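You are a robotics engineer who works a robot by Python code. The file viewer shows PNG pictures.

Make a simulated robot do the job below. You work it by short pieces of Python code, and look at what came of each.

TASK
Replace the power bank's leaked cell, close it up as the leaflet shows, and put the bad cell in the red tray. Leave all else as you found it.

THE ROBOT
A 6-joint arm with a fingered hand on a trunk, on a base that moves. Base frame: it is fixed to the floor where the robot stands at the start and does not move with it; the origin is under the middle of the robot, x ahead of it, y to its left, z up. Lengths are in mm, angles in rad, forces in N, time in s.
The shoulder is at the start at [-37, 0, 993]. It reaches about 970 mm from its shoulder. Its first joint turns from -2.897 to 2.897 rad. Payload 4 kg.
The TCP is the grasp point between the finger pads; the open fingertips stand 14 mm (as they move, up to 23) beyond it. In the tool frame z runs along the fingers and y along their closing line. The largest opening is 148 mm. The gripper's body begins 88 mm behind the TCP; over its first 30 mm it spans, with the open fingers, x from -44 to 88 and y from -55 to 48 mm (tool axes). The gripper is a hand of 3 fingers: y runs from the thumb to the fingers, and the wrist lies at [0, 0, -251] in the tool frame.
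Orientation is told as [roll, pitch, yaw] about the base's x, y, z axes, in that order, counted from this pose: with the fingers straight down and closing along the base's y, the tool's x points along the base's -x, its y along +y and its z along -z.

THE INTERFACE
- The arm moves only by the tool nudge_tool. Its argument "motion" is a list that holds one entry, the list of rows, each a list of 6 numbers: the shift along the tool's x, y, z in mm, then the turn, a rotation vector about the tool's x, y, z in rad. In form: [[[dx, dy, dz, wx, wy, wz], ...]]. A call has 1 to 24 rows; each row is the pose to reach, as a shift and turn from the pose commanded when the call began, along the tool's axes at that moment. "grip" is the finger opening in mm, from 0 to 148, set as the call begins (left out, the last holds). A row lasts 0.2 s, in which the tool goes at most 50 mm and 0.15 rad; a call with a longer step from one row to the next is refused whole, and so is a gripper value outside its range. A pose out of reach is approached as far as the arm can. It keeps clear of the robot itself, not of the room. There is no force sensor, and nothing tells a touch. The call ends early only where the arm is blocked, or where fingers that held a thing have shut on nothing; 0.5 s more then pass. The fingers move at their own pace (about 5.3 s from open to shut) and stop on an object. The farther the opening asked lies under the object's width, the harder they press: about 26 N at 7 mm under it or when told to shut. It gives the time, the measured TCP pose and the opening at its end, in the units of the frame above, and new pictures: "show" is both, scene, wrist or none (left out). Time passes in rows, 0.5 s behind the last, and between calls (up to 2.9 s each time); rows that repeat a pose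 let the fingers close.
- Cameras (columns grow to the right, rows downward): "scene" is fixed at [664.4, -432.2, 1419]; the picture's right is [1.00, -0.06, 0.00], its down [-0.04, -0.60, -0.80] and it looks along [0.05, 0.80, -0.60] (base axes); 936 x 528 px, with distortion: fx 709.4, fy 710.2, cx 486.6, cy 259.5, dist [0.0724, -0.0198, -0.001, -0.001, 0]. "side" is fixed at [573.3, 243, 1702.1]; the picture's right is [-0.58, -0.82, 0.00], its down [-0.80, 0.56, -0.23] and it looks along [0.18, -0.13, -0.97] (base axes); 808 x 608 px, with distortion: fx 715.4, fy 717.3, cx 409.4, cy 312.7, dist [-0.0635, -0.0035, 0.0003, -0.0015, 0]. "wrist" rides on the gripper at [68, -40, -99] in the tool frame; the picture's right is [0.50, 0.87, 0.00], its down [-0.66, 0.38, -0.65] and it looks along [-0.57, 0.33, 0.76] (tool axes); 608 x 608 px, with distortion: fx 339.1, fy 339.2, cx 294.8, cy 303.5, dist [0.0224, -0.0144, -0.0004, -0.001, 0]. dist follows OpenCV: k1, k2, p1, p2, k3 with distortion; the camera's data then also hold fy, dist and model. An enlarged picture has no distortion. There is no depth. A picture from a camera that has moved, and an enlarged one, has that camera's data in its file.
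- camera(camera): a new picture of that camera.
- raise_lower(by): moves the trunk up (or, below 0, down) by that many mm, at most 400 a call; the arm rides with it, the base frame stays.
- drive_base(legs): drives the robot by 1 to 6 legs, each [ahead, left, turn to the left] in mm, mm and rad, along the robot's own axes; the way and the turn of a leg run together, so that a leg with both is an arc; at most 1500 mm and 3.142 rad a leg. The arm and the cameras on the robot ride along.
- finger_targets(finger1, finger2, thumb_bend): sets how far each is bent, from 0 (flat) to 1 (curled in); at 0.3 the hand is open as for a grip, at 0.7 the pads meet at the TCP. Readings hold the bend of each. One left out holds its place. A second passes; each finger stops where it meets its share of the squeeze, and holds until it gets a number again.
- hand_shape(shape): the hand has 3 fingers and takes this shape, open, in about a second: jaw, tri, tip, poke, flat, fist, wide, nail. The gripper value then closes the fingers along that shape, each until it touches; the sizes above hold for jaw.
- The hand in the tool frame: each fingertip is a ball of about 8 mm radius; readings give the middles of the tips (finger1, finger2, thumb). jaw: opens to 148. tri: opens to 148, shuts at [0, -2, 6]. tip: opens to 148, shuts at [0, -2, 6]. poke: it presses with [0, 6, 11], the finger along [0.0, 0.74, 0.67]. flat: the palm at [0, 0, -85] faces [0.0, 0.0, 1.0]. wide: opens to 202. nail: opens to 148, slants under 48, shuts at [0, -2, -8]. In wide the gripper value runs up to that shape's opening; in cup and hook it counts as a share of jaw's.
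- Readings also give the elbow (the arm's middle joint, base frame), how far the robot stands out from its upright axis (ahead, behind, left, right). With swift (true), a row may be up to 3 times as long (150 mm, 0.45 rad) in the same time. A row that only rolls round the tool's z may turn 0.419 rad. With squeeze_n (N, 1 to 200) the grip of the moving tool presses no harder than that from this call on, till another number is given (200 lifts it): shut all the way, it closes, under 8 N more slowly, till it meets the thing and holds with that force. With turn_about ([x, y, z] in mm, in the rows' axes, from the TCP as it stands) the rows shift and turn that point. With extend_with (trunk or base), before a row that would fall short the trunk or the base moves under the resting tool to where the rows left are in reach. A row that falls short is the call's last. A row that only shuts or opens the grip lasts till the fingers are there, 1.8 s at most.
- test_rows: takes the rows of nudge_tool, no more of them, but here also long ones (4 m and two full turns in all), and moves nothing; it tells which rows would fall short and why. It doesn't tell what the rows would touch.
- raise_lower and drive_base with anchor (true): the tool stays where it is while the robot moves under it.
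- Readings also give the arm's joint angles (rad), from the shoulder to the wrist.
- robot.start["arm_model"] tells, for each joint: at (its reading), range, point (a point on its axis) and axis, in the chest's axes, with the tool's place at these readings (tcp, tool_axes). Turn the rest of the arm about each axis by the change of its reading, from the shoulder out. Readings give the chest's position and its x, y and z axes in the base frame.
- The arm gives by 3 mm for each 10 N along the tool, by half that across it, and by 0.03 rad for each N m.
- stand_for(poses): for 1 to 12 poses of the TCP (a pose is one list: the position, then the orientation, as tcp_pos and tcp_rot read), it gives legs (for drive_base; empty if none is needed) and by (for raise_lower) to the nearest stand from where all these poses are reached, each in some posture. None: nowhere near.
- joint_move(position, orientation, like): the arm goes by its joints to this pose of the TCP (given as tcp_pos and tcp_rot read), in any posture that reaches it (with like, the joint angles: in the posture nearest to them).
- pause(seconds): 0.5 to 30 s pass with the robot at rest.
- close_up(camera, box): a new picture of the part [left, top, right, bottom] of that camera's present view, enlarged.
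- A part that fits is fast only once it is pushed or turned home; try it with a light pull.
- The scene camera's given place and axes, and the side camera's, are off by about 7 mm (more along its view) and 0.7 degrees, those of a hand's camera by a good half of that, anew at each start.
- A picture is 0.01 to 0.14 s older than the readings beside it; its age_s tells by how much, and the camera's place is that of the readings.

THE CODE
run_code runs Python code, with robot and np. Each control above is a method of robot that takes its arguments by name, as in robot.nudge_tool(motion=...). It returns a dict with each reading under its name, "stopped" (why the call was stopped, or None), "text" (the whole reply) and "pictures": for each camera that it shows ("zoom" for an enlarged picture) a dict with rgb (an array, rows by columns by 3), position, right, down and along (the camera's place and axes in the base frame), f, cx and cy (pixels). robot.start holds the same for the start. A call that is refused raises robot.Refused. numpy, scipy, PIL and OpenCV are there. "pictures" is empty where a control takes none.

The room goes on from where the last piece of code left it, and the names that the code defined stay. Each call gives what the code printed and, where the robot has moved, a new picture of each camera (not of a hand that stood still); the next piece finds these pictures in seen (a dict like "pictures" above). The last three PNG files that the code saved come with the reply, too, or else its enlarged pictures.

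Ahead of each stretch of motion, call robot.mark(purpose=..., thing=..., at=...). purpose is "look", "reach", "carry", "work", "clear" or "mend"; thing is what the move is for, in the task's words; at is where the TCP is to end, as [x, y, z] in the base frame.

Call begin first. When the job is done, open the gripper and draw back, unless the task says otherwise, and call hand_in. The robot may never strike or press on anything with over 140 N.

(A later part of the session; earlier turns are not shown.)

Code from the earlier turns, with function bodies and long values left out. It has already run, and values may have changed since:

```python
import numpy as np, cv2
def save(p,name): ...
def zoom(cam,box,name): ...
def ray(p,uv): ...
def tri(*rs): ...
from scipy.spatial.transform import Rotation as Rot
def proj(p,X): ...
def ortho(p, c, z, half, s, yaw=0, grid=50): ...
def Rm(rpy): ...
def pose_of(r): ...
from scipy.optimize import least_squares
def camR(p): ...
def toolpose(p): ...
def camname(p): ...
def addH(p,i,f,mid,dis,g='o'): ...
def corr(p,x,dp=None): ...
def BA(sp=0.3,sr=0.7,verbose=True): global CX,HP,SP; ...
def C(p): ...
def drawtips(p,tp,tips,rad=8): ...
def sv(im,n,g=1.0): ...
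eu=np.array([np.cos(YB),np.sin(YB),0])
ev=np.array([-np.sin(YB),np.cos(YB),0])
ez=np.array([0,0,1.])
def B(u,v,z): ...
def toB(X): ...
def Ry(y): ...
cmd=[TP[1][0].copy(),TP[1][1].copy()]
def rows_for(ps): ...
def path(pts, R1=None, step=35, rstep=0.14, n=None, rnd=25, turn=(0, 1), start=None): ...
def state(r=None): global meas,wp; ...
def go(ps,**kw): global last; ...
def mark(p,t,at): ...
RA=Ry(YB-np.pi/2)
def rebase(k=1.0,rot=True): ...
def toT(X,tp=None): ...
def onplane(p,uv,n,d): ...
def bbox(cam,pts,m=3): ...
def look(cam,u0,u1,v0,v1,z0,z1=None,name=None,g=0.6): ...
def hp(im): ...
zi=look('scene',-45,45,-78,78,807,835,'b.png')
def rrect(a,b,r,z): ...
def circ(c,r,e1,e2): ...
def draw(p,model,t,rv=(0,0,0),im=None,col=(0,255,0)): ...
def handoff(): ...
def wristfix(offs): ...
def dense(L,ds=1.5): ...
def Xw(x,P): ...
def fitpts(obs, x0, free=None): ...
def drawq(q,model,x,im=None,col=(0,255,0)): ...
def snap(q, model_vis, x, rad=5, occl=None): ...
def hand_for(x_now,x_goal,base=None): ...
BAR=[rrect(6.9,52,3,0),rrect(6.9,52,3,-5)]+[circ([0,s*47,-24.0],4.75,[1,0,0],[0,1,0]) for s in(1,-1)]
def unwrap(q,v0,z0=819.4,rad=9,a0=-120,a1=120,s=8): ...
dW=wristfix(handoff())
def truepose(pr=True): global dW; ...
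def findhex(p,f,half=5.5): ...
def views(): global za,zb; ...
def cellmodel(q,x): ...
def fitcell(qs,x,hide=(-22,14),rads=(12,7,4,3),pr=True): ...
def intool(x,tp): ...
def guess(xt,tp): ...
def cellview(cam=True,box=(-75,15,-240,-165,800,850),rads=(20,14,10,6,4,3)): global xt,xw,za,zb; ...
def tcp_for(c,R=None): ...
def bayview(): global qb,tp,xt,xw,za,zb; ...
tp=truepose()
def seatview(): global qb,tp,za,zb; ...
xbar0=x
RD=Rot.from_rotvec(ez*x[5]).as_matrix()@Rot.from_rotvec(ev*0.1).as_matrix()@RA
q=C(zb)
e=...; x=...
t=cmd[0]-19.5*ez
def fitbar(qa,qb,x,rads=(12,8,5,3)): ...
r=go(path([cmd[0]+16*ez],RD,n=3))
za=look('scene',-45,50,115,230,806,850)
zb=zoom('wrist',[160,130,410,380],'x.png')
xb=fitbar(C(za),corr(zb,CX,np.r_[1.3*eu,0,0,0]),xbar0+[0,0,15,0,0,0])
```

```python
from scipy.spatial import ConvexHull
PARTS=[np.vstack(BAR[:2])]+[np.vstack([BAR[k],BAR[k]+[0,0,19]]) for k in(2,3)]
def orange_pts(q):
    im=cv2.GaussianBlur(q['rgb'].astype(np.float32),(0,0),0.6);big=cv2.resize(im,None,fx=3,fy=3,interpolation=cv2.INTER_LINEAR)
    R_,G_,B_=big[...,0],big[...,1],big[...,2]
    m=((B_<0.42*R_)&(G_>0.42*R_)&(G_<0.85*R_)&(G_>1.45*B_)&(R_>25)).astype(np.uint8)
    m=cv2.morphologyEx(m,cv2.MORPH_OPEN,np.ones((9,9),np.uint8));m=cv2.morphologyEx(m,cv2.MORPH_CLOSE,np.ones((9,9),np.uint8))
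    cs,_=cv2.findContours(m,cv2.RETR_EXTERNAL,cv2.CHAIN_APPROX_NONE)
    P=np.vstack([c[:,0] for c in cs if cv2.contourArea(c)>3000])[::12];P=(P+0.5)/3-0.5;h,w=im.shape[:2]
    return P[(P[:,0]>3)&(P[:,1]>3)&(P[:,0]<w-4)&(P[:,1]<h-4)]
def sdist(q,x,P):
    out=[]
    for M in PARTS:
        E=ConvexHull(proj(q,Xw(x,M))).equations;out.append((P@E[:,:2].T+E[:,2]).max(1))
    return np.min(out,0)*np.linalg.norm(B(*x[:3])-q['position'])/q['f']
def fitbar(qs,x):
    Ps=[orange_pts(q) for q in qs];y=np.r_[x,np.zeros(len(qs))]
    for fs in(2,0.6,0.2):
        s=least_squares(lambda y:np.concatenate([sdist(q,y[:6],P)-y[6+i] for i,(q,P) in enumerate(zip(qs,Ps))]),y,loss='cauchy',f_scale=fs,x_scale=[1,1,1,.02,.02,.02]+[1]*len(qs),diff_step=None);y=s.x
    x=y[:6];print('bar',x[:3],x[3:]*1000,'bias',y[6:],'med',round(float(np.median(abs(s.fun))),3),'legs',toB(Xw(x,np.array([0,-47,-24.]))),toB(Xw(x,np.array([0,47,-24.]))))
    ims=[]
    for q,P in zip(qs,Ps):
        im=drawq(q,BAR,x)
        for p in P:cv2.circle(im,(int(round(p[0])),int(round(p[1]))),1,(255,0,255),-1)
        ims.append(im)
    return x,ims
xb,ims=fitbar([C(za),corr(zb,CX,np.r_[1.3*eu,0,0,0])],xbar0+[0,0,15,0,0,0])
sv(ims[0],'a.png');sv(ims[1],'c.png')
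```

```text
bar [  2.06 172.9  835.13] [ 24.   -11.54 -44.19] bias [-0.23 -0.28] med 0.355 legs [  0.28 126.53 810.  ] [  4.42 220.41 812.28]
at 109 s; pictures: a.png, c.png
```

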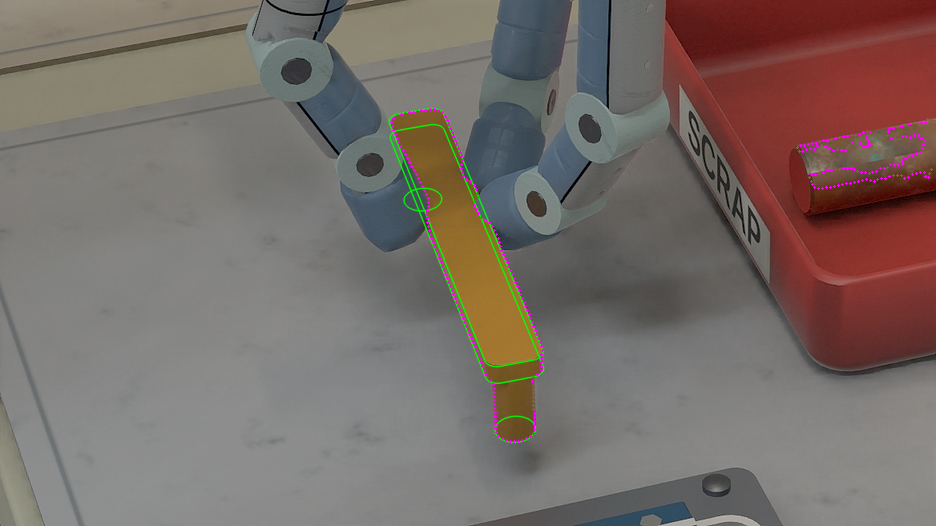

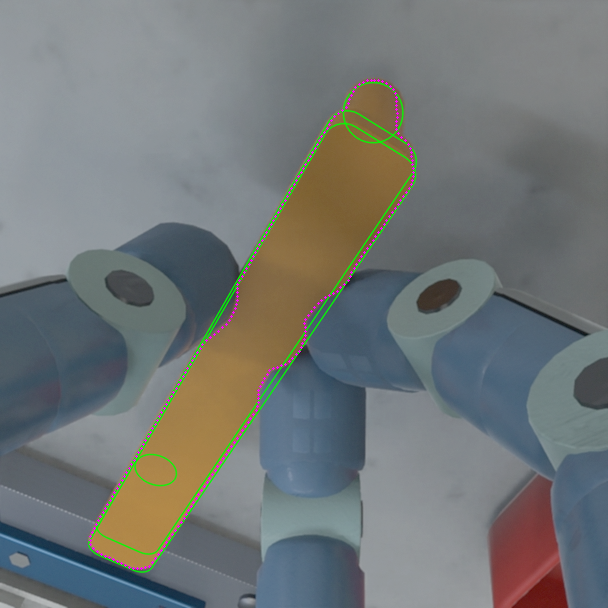

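```python
t1,R1=hand_for(xb,[2,173,866,0,0,0]);t2,_=hand_for(xb,[-0.3,17,866,0,0,0]);t3,_=hand_for(xb,[-0.3,17,847,0,0,0])
ps=path([t1,t2,t3],R1,step=28,rnd=10,turn=(0.05,0.8));print(len(ps))
r=go(ps)
def barview(x0):
    global xb,za,zb,tp
    tp=truepose()
    za=look('scene',-30,30,-38,72,810,850);zb=zoom('wrist',[160,130,410,380],'x.png')
    xb,ims=fitbar([C(za),corr(zb,CX,dW)],np.array(x0,float))
    sv(ims[0],'a.png');sv(ims[1],'x.png')
barview([-0.3,17,847,0,0,0])
```

```text
10
cmd [  9.34  32.77 857.64] meas [ 10.68  31.63 858.81] diff [ 1.33 -1.15  1.17] roterr(u,v,z) mrad [-4.05  0.67  2.19] rpy [ -111.33   -28.44 -1294.51]
{'stopped': None, 'clock': 111.2, 'grip_width': 12.2, 'bend': [0.7, 0.7, 0.65], 'fingertips': [[6.4, 5.2, 4.5], [-7.4, 5.0, 4.9], [-1.0, -21.3, 8.2]], 'joint angles': [0.012, 0.403, 0.0, 1.599, -0.03, 1.052, 0.017]} tcp [  9.42  31.99 857.7 ]
true [ 10.55  32.78 858.42] true-cmd [1.2  0.01 0.78] 2
bar [  1.32  16.88 848.2 ] [-0.85 23.19 -4.57] bias [-0.05 -0.28] med 0.154 legs [  0.55 -30.14 824.25] [  0.98  63.86 824.16]
at 111 s; pictures: scene, wrist, side, a.png, x.png
```

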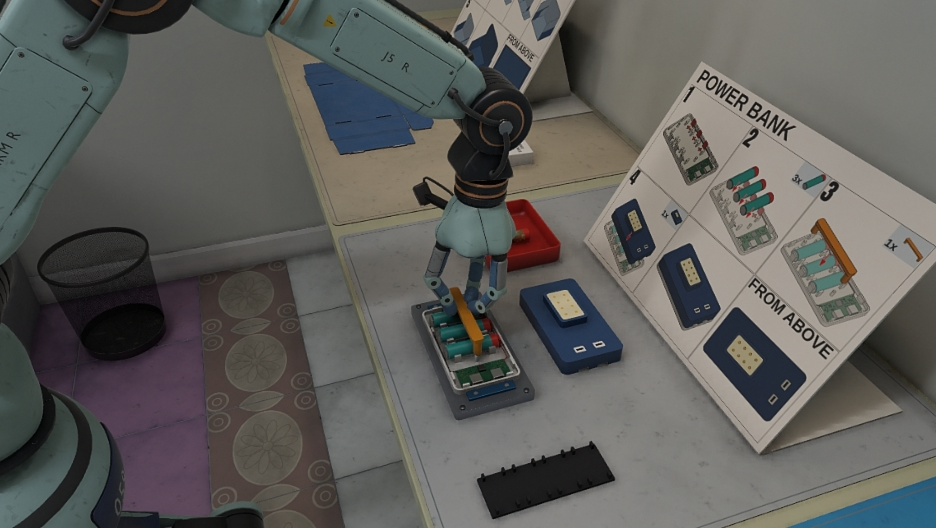

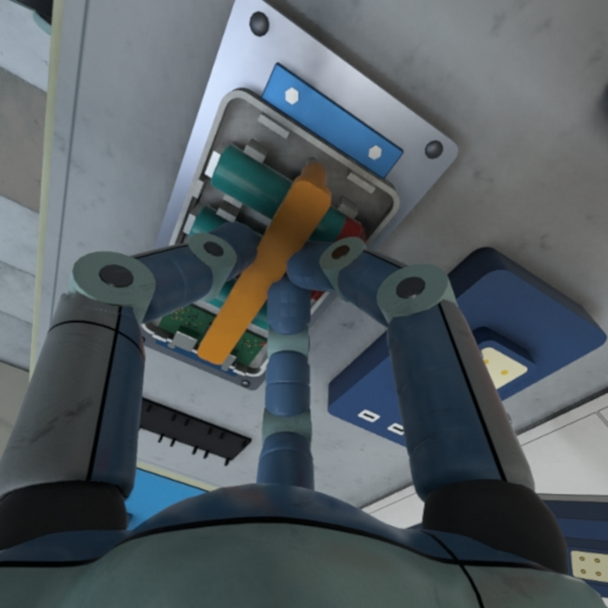

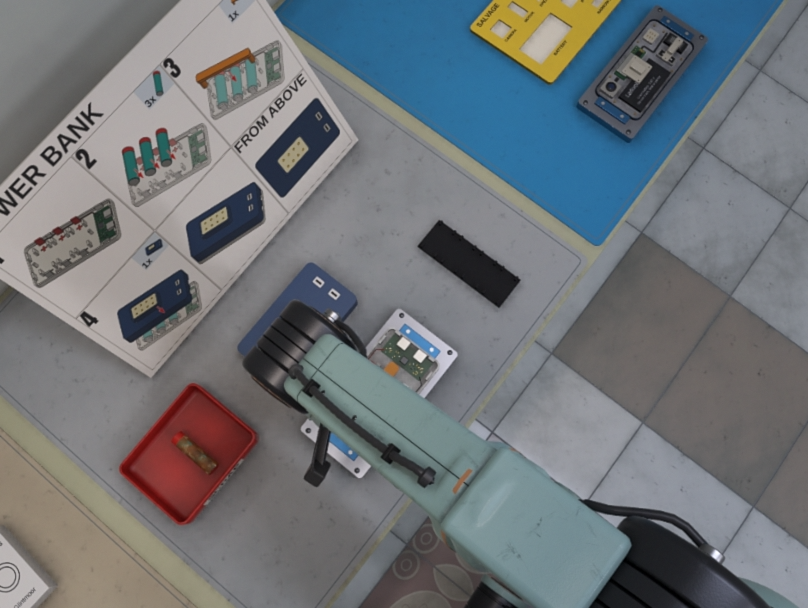

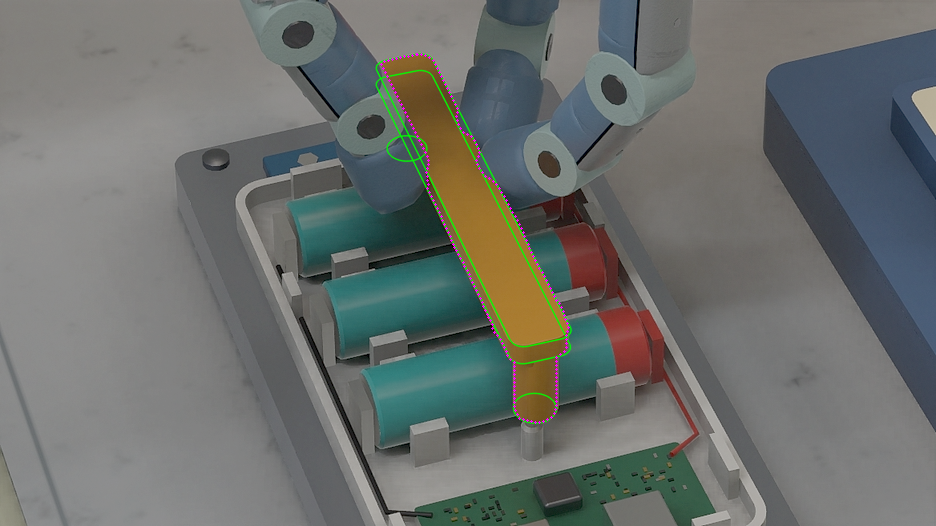

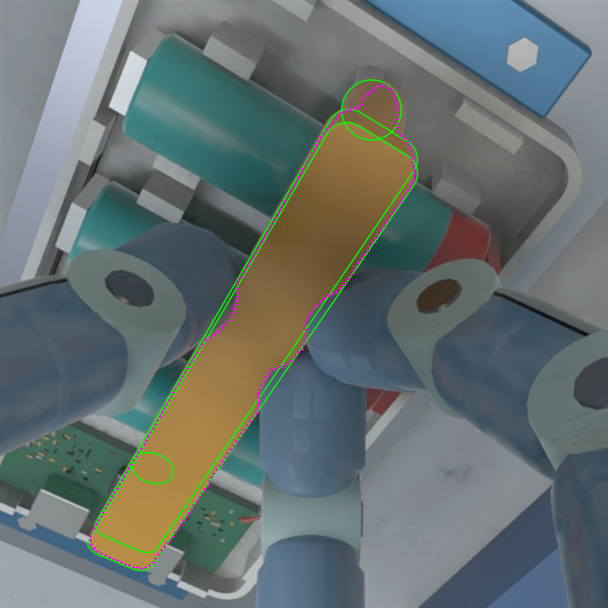

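```python
xn=xb.copy();xn[4]=0.01
t,R1=hand_for(xn,[-0.3,17.05,845.2,0,0,0])
r=go([(t+1.5*ez,R1),(t,R1)])
barview([-0.3,17,845.2,0,0,0])
zn=look('scene',-12,12,-40,-20,808,830,'b.png')
```

```text
cmd [  7.56  32.97 854.74] meas [  8.34  33.34 856.01] diff [0.78 0.36 1.27] roterr(u,v,z) mrad [-0.77  0.29 -2.7 ] rpy [ -100.99   -24.21 -1295.07]
{'stopped': None, 'clock': 112.0, 'grip_width': 12.2, 'bend': [0.7, 0.7, 0.65], 'fingertips': [[6.4, 5.2, 4.5], [-7.4, 5.0, 4.9], [-1.0, -21.3, 8.2]], 'joint angles': [0.012, 0.394, 0.0, 1.621, -0.024, 1.026, 0.016]} tcp [  7.58  33.89 854.8 ]
true [  8.5   33.99 855.62] true-cmd [0.94 1.02 0.88] 2
bar [ -0.67  18.03 845.16] [ 1.14  4.31 -5.41] bias [-0.05 -0.25] med 0.177 legs [ -1.03 -28.94 821.11] [ -0.52  65.06 821.21]
at 112 s; pictures: scene, wrist, side, a.png, x.png, b.png
```

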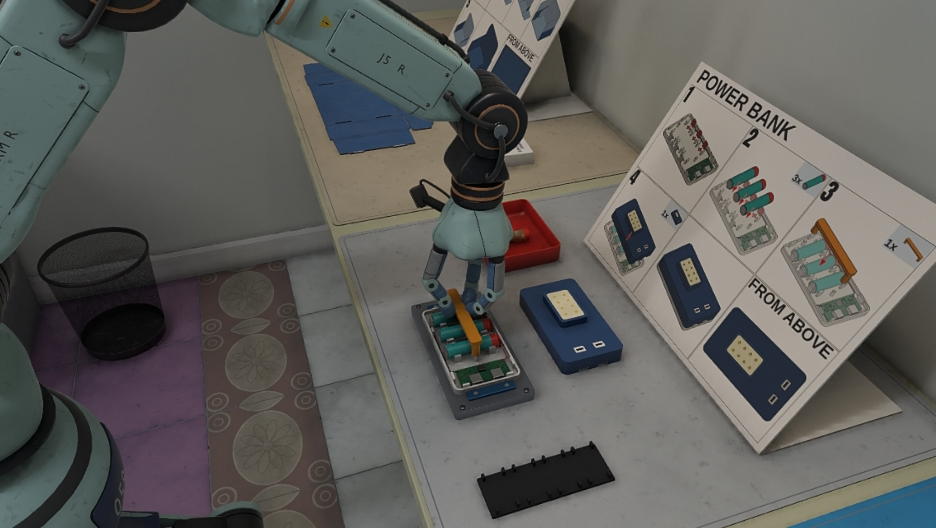

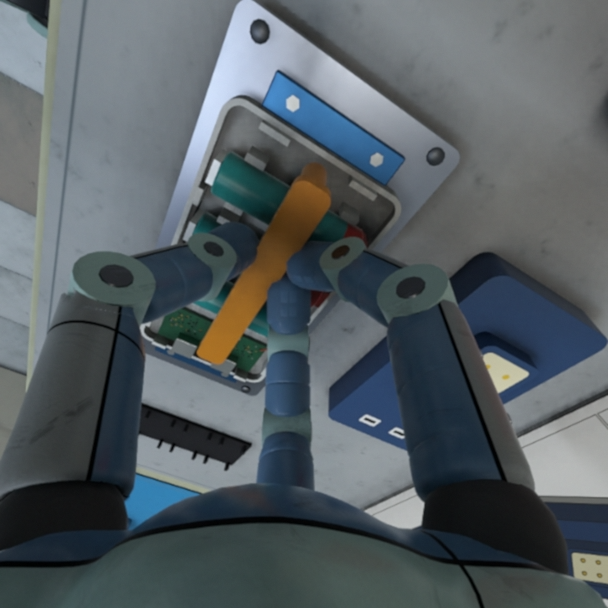

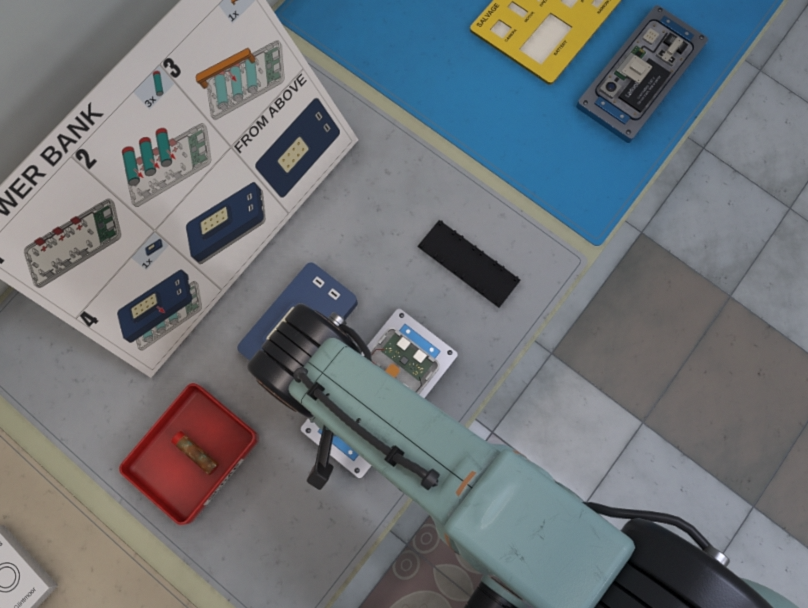

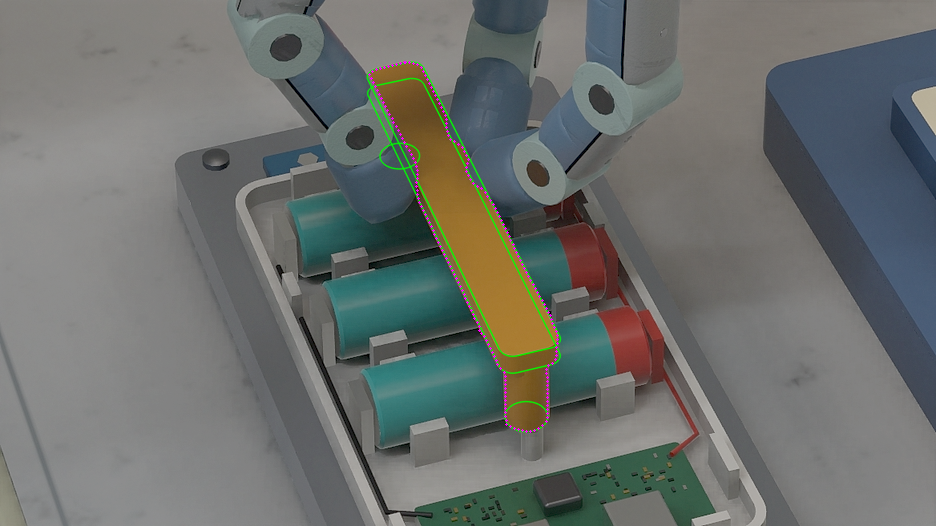

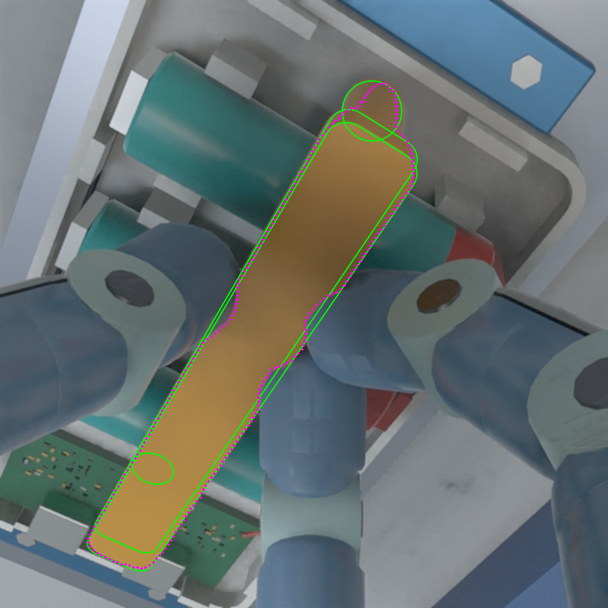

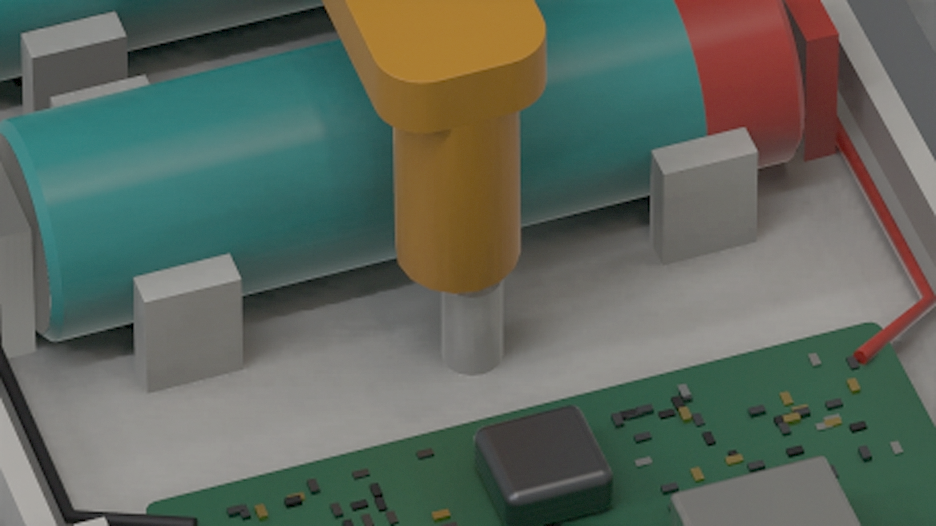

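```python
t,R1=hand_for(xb,[-0.3,16.9,845.16,xb[3],xb[4],0])
r=go([(t,R1),(t-0.8*ez,R1),(t-2.2*ez,R1),(t-3.8*ez,R1)])
barview([-0.3,17,841.4,0,0,0])
zn=look('scene',-12,12,-40,-20,808,830,'b.png')
```

```text
cmd [  7.84  31.88 850.94] meas [  8.26  31.77 852.42] diff [ 0.41 -0.12  1.48] roterr(u,v,z) mrad [-1.28  1.08 -0.94] rpy [ -101.78   -24.7  -1287.89]
{'stopped': None, 'clock': 113.0, 'grip_width': 12.2, 'bend': [0.7, 0.7, 0.65], 'fingertips': [[6.4, 5.2, 4.5], [-7.0, 5.3, 4.5], [-1.0, -21.3, 8.2]], 'joint angles': [0.016, 0.4, 0.0, 1.623, -0.026, 1.019, 0.005]} tcp [  7.93  31.18 851.4 ]
true [  8.31  32.55 852.09] true-cmd [0.46 0.66 1.16] 2
bar [ -0.77  16.53 842.05] [ 23.76 -10.48   3.07] bias [-0.08 -0.19] med 0.14 legs [ -0.37 -29.88 816.94] [ -0.67  64.09 819.17]
at 113 s; pictures: scene, wrist, side, a.png, x.png, b.png
```

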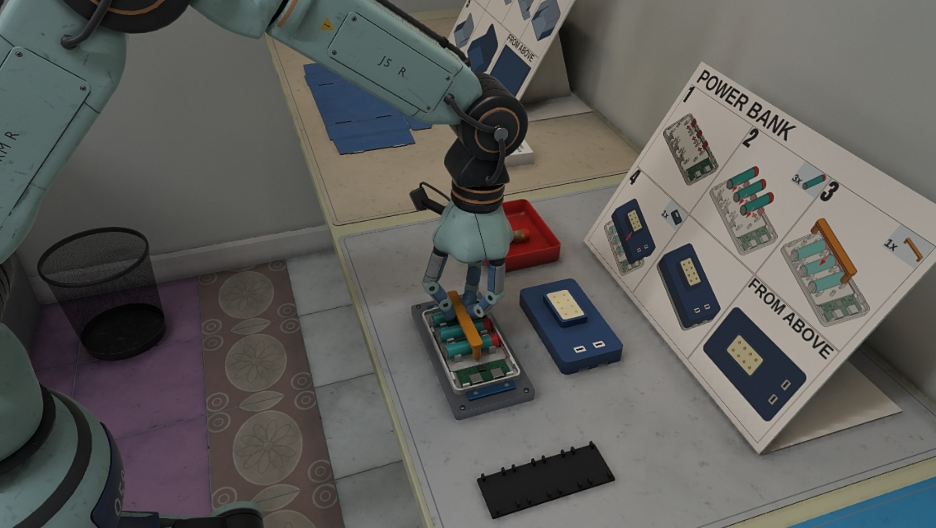

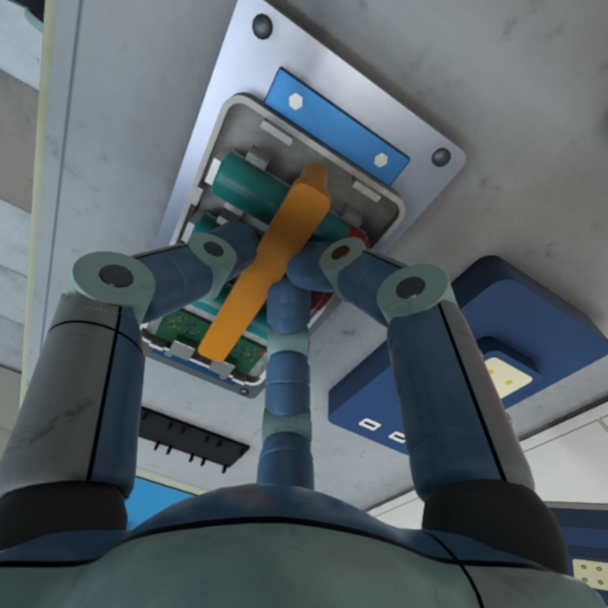

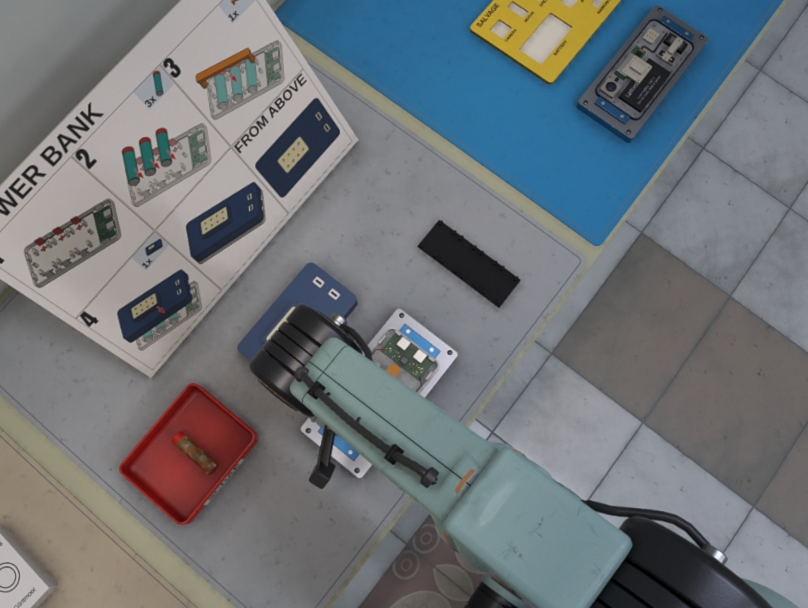

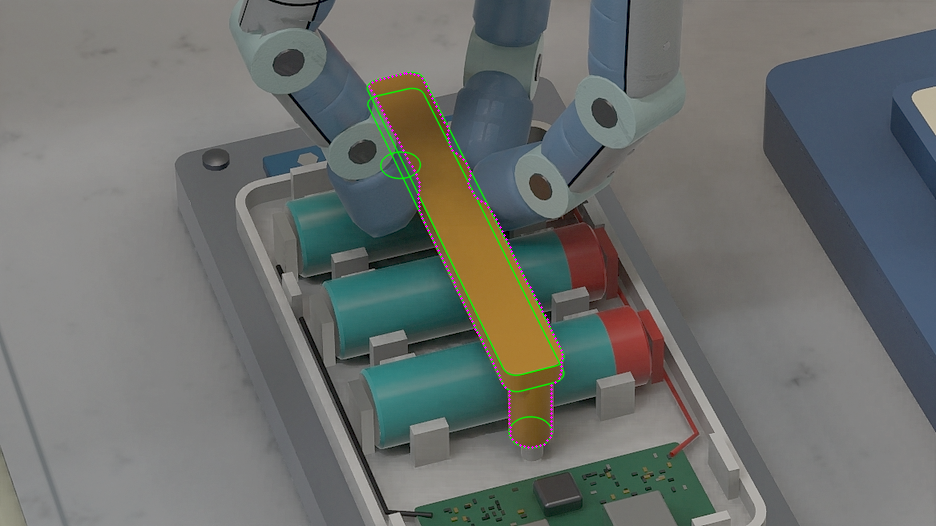

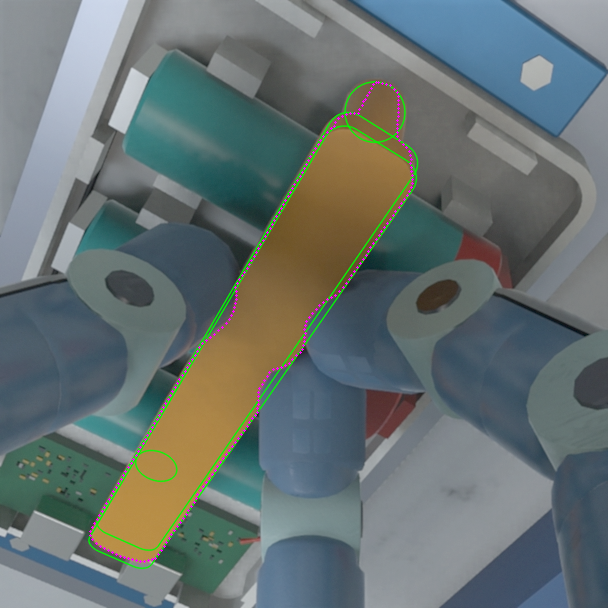

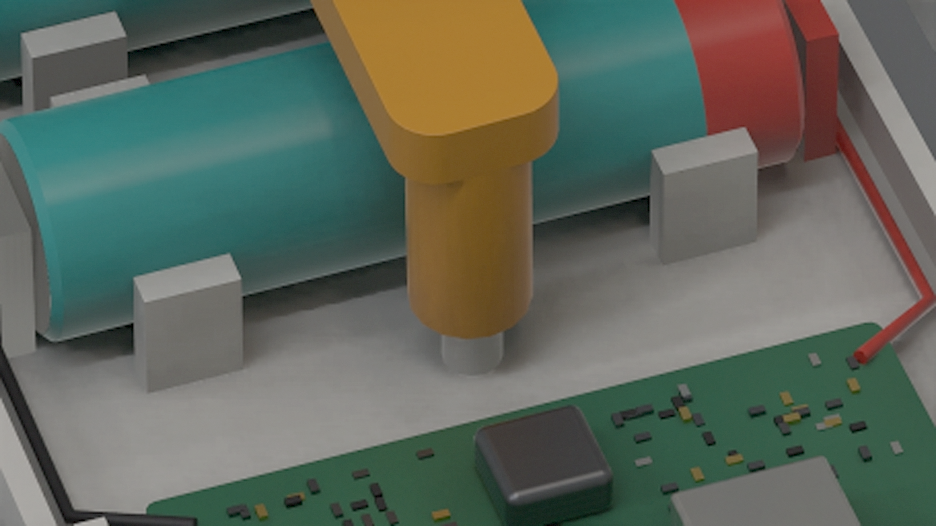

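```python
t=cmd[0]+0.6*eu+0.1*ev;R1=Rot.from_rotvec(-0.003*ez).as_matrix()@cmd[1]
r=go([(t-0.3*ez,R1),(t-1.2*ez,R1),(t-2.2*ez,R1)])
barview(xb-[0,0,2,0,0,0])
```

```text
cmd [  8.44  31.98 848.74] meas [  7.59  32.97 850.39] diff [-0.85  0.99  1.66] roterr(u,v,z) mrad [-0.5   0.11  1.26] rpy [ -100.82   -23.92 -1288.71]
{'stopped': None, 'clock': 114.0, 'grip_width': 12.2, 'bend': [0.7, 0.7, 0.65], 'fingertips': [[6.4, 5.2, 4.5], [-7.0, 5.3, 4.5], [-1.0, -21.3, 8.2]], 'joint angles': [0.014, 0.403, 0.0, 1.625, -0.024, 1.012, 0.007]} tcp [  6.84  31.39 849.1 ]
true [  8.46  33.13 849.77] true-cmd [0.01 1.15 1.03] 2
bar [ -0.6   16.62 839.61] [-0.23 -1.25 -0.3 ] bias [-0.09 -0.19] med 0.144 legs [ -0.58 -30.39 815.62] [ -0.55  63.61 815.6 ]
at 114 s; pictures: scene, wrist, side, a.png, x.png
```

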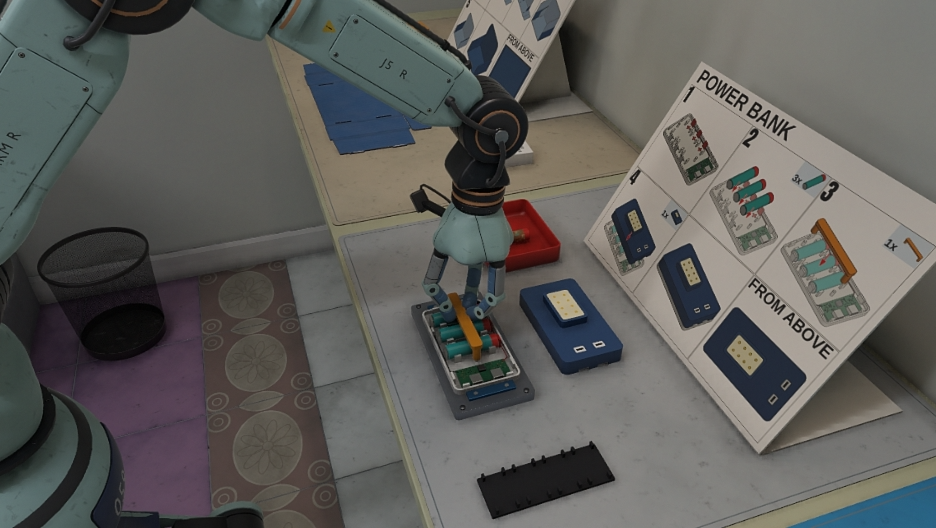

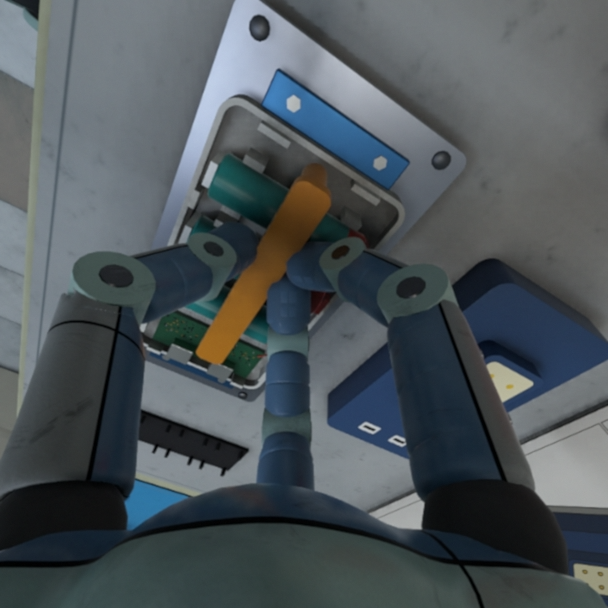

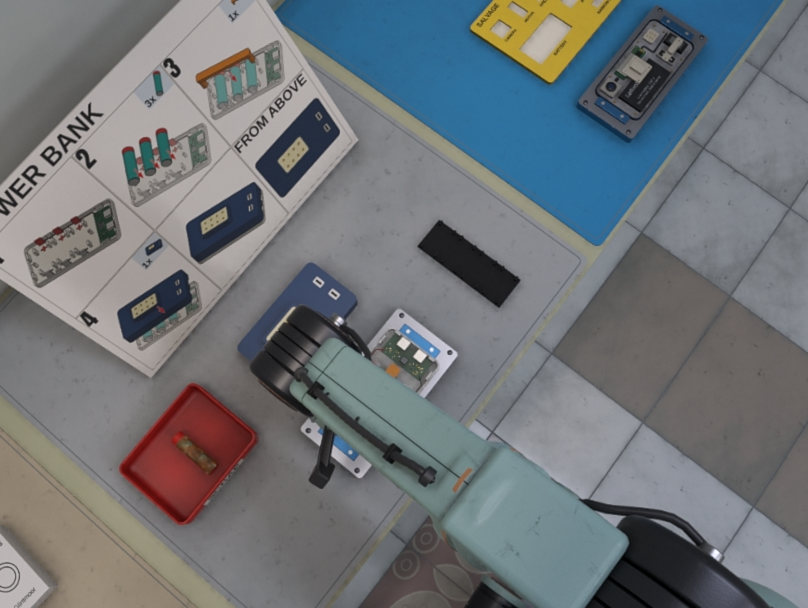

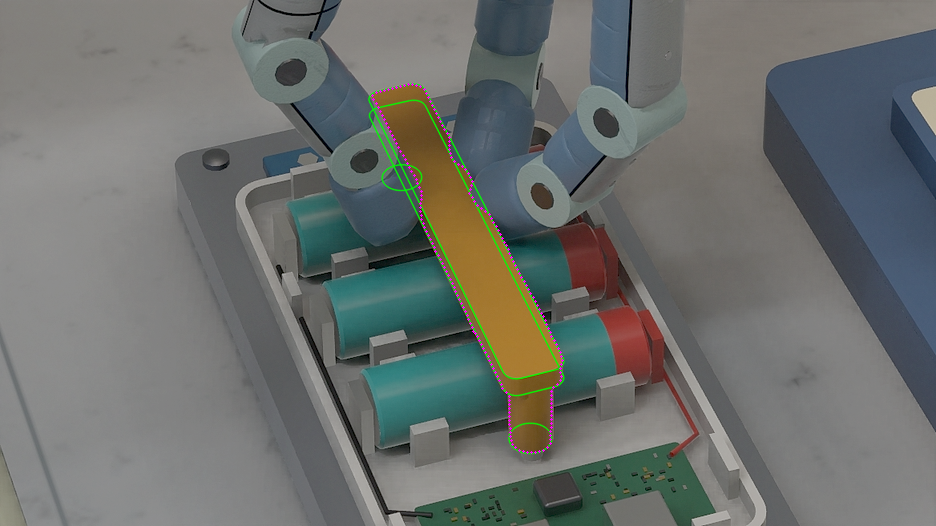

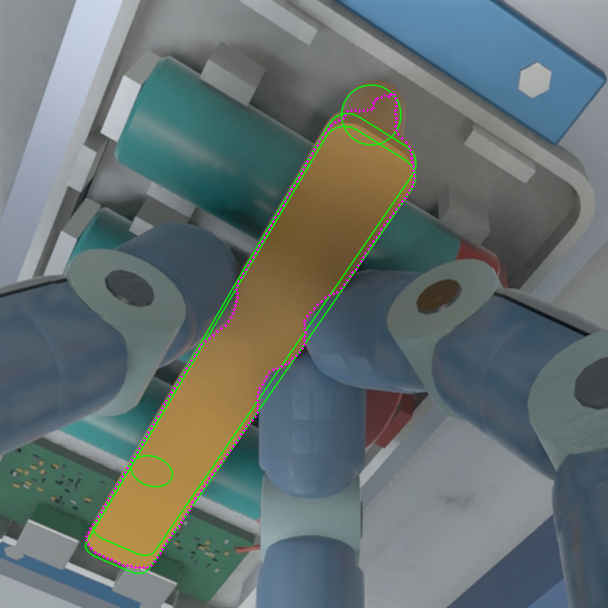

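```python
t=cmd[0]-0.4*ev;R1=cmd[1]
r=go([(t-1.8*ez,R1)])
mark('clear','hold-down bar',cmd[0])
r=robot.finger_targets(finger1=0.672,finger2=0.672,thumb_bend=0.60);state(r)
barview([-0.5,16.7,835.5,0,0,0])
zi_now=look('scene',-45,45,-78,78,807,835)
def fit1(p,x0):
    q=C(p);P=orange_pts(q);x=np.array(x0,float);P=P[np.abs(sdist(q,x,P))<2.5]
    def f(y):xx=x.copy();xx[[0,2,3,4,5]]=y[:5];return sdist(q,xx,P)-y[5]
    s=least_squares(f,np.r_[x[[0,2,3,4,5]],0],loss='cauchy',f_scale=0.2,x_scale=[1,1,.02,.02,.02,1]);print('u,z',s.x[:2],'rot',s.x[2:5]*1000,'bias',round(s.x[5],2));return s.x
print('as found');fit1(zi,[-0.3,17,834.2,0,0,0]);print('now');fit1(zi_now,[-0.3,17,835.2,0,0,0])
```

```text
cmd [  8.44  31.58 846.94] meas [  7.76  32.91 847.41] diff [-0.68  1.33  0.47] roterr(u,v,z) mrad [-0.29 -1.04  4.15] rpy [  -99.67   -23.7  -1285.85]
{'stopped': None, 'clock': 114.5, 'grip_width': 12.2, 'bend': [0.7, 0.7, 0.65], 'fingertips': [[6.4, 5.2, 4.5], [-7.0, 5.3, 4.5], [-1.0, -21.3, 8.2]], 'joint angles': [0.016, 0.407, 0.0, 1.628, -0.024, 1.007, 0.005]} tcp [  7.11  31.94 847.2 ]
cmd [  8.44  31.58 846.94] meas [  7.62  32.83 847.92] diff [-0.82  1.24  0.98] roterr(u,v,z) mrad [-0.42 -0.99  4.02] rpy [  -99.72   -23.84 -1285.97]
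{'stopped': None, 'clock': 115.8, 'grip_width': 24.2, 'bend': [0.68, 0.68, 0.6], 'fingertips': [[10.5, 7.1, 4.0], [-10.8, 6.7, 3.7], [1.0, -29.4, 7.8]], 'joint angles': [0.016, 0.405, 0.0, 1.628, -0.024, 1.007, 0.005]} tcp [  6.89  31.9  847.6 ]
true [  8.2   32.2  847.76] true-cmd [-0.24  0.62  0.83] 2
bar [ -0.47  16.45 835.92] [-1.98 11.62  2.06] bias [-0.1  -0.17] med 0.138 legs [ -0.65 -30.59 812.02] [ -0.85  63.41 811.83]
as found
u,z [ -0.01 834.5 ] rot [-3.01 -2.89 -2.69] bias -0.11
now
u,z [ -0.32 835.54] rot [-3.2   3.61 -1.53] bias -0.14
at 116 s; pictures: scene, wrist, side, a.png, x.png
```

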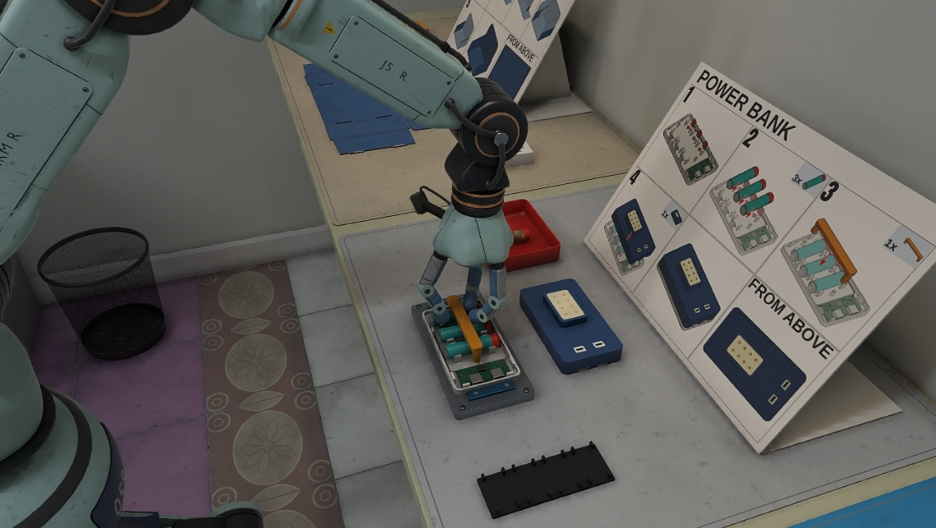

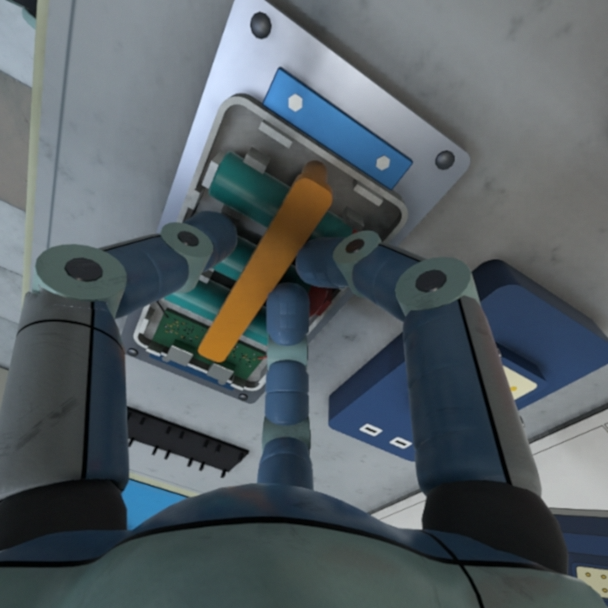

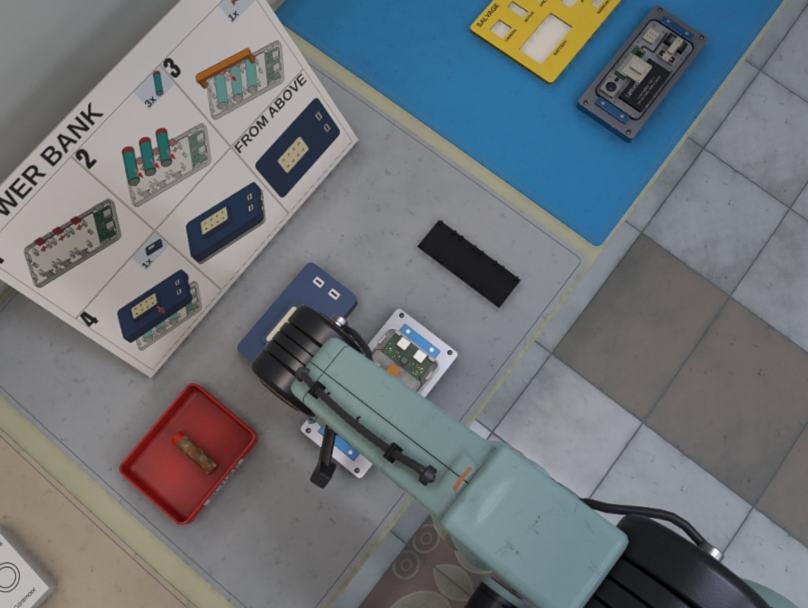

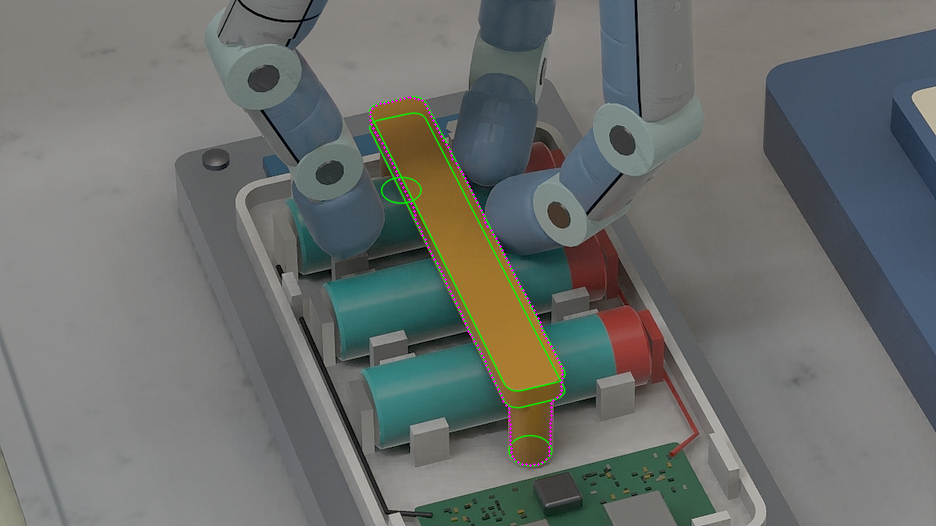

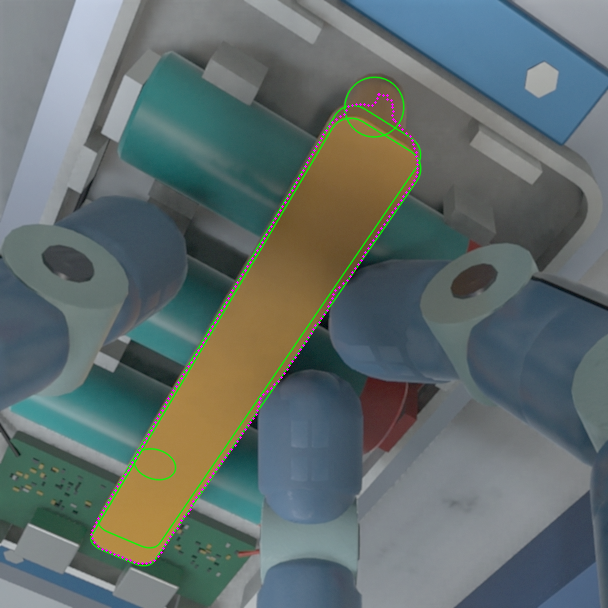

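```python
t=cmd[0].copy()
mark('reach','hold-down bar',B(-26.3,16.5,857))
ps=path([t+20*ez,B(-26.3,16.3,867),B(-26.3,16.3,859)],RA,n=11,rnd=8,turn=(0.2,0.9))
r=go(ps,grip=86,squeeze_n=200)
truepose()
za=look('scene',-45,45,-78,78,807,835,'a.png')
sv(drawtips(za,truepose(False),np.array(r['fingertips'])+[0,0,6.5]),'a.png',0.6)
```

```text
cmd [-26.3  16.3 859. ] meas [-26.6   16.45 858.91] diff [-0.3   0.15 -0.09] roterr(u,v,z) mrad [-3.68  6.1  -3.52] rpy [   -6.1     -3.69 -1288.01]
{'stopped': None, 'clock': 118.4, 'grip_width': 85.6, 'bend': [0.47, 0.47, 0.47], 'fingertips': [[43.8, 25.9, 6.5], [-44.0, 24.4, 5.8], [0.2, -51.0, 6.7]], 'joint angles': [0.061, 0.258, 0.0, 1.841, 0.009, 0.848, -0.061]} tcp [-26.97  16.75 859.3 ]
true [-26.59  16.63 859.82] true-cmd [-0.29  0.33  0.82] 3
at 118 s; pictures: scene, wrist, side, a.png
```

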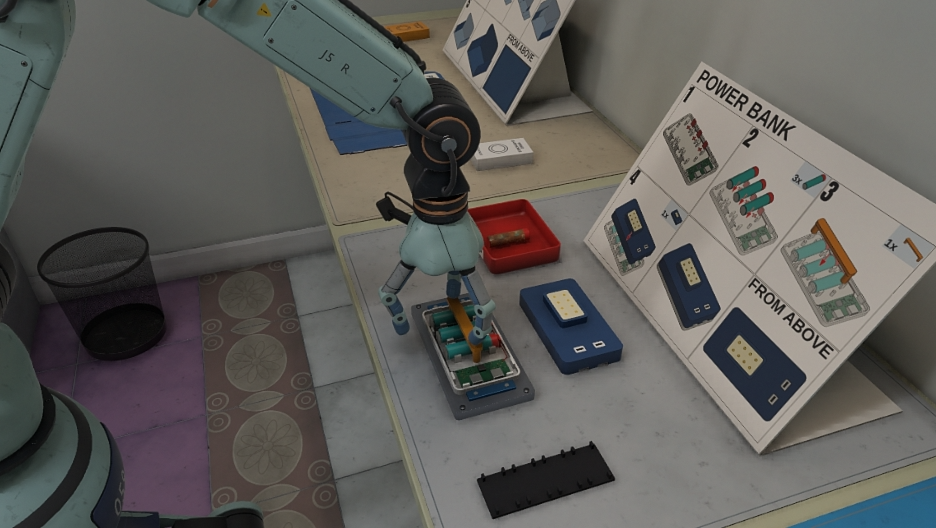

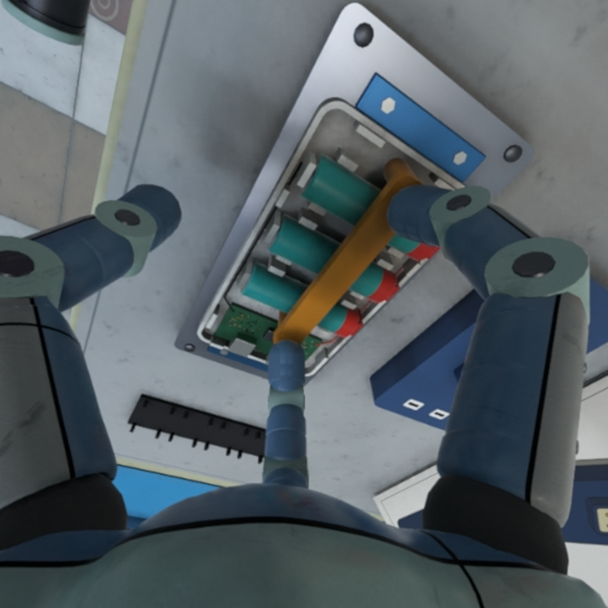

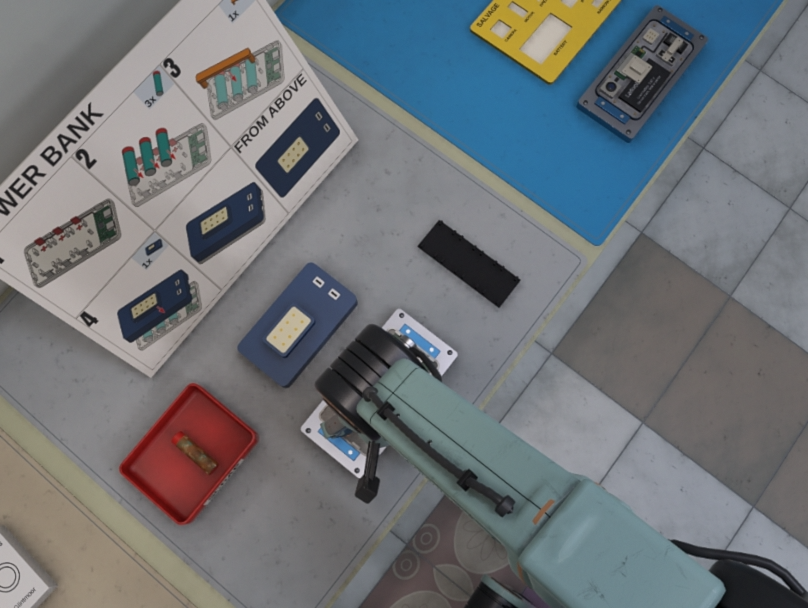

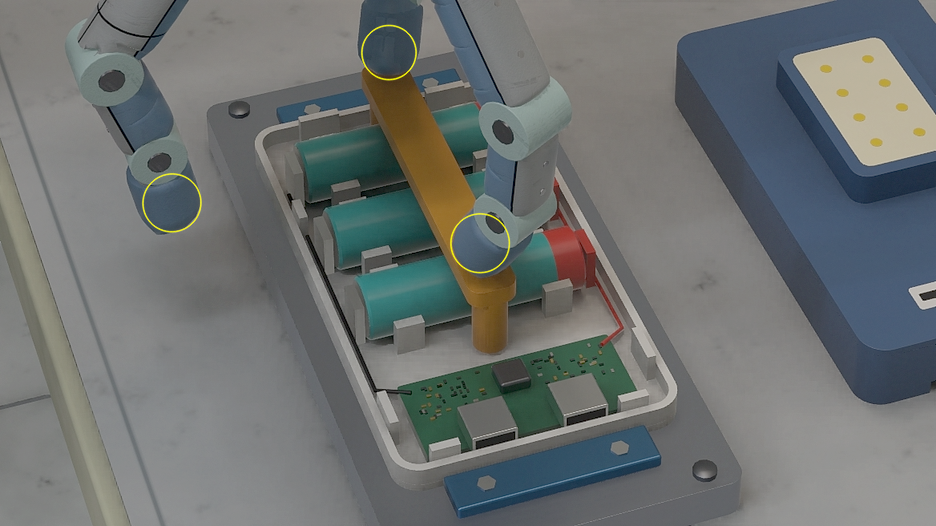

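```python
mark('work','hold-down bar',B(-26.3,16.5,854))
r=go([(B(-26.1,16.5,z),RA) for z in(855.5,852,849,847)])
truepose()
zi_now=look('scene',-45,45,-78,78,807,835,'a.png');fit1(zi_now,[-0.3,17,834.8,0,0,0])
def cmpcrop(ps,box,s=4,name='b.png'):
    sv(np.hstack([cv2.resize(p['rgb'][box[1]:box[3],box[0]:box[2]],None,fx=s,fy=s,interpolation=cv2.INTER_CUBIC) for p in ps]),name,0.6)
cmpcrop([zi,zi_now],(445,260,545,380))
```

```text
cmd [-26.1  16.5 847. ] meas [-25.48  16.9  855.84] diff [0.62 0.4  8.84] roterr(u,v,z) mrad [ -3.3  -15.3   -4.92] rpy [   15.31    -3.27 -1289.44]
{'stopped': None, 'clock': 119.3, 'grip_width': 85.5, 'bend': [0.47, 0.47, 0.47], 'fingertips': [[44.0, 24.9, 4.7], [-45.3, 25.0, 5.7], [0.2, -51.0, 6.7]], 'joint angles': [0.061, 0.262, 0.0, 1.857, 0.012, 0.81, -0.061]} tcp [-24.73  16.92 853.5 ]
true [-25.5   17.33 855.35] true-cmd [0.6  0.83 8.35] 2
u,z [ -0.13 834.63] rot [  7.89 -13.71  -2.48] bias -0.24
at 119 s; pictures: scene, wrist, side, a.png, b.png
```

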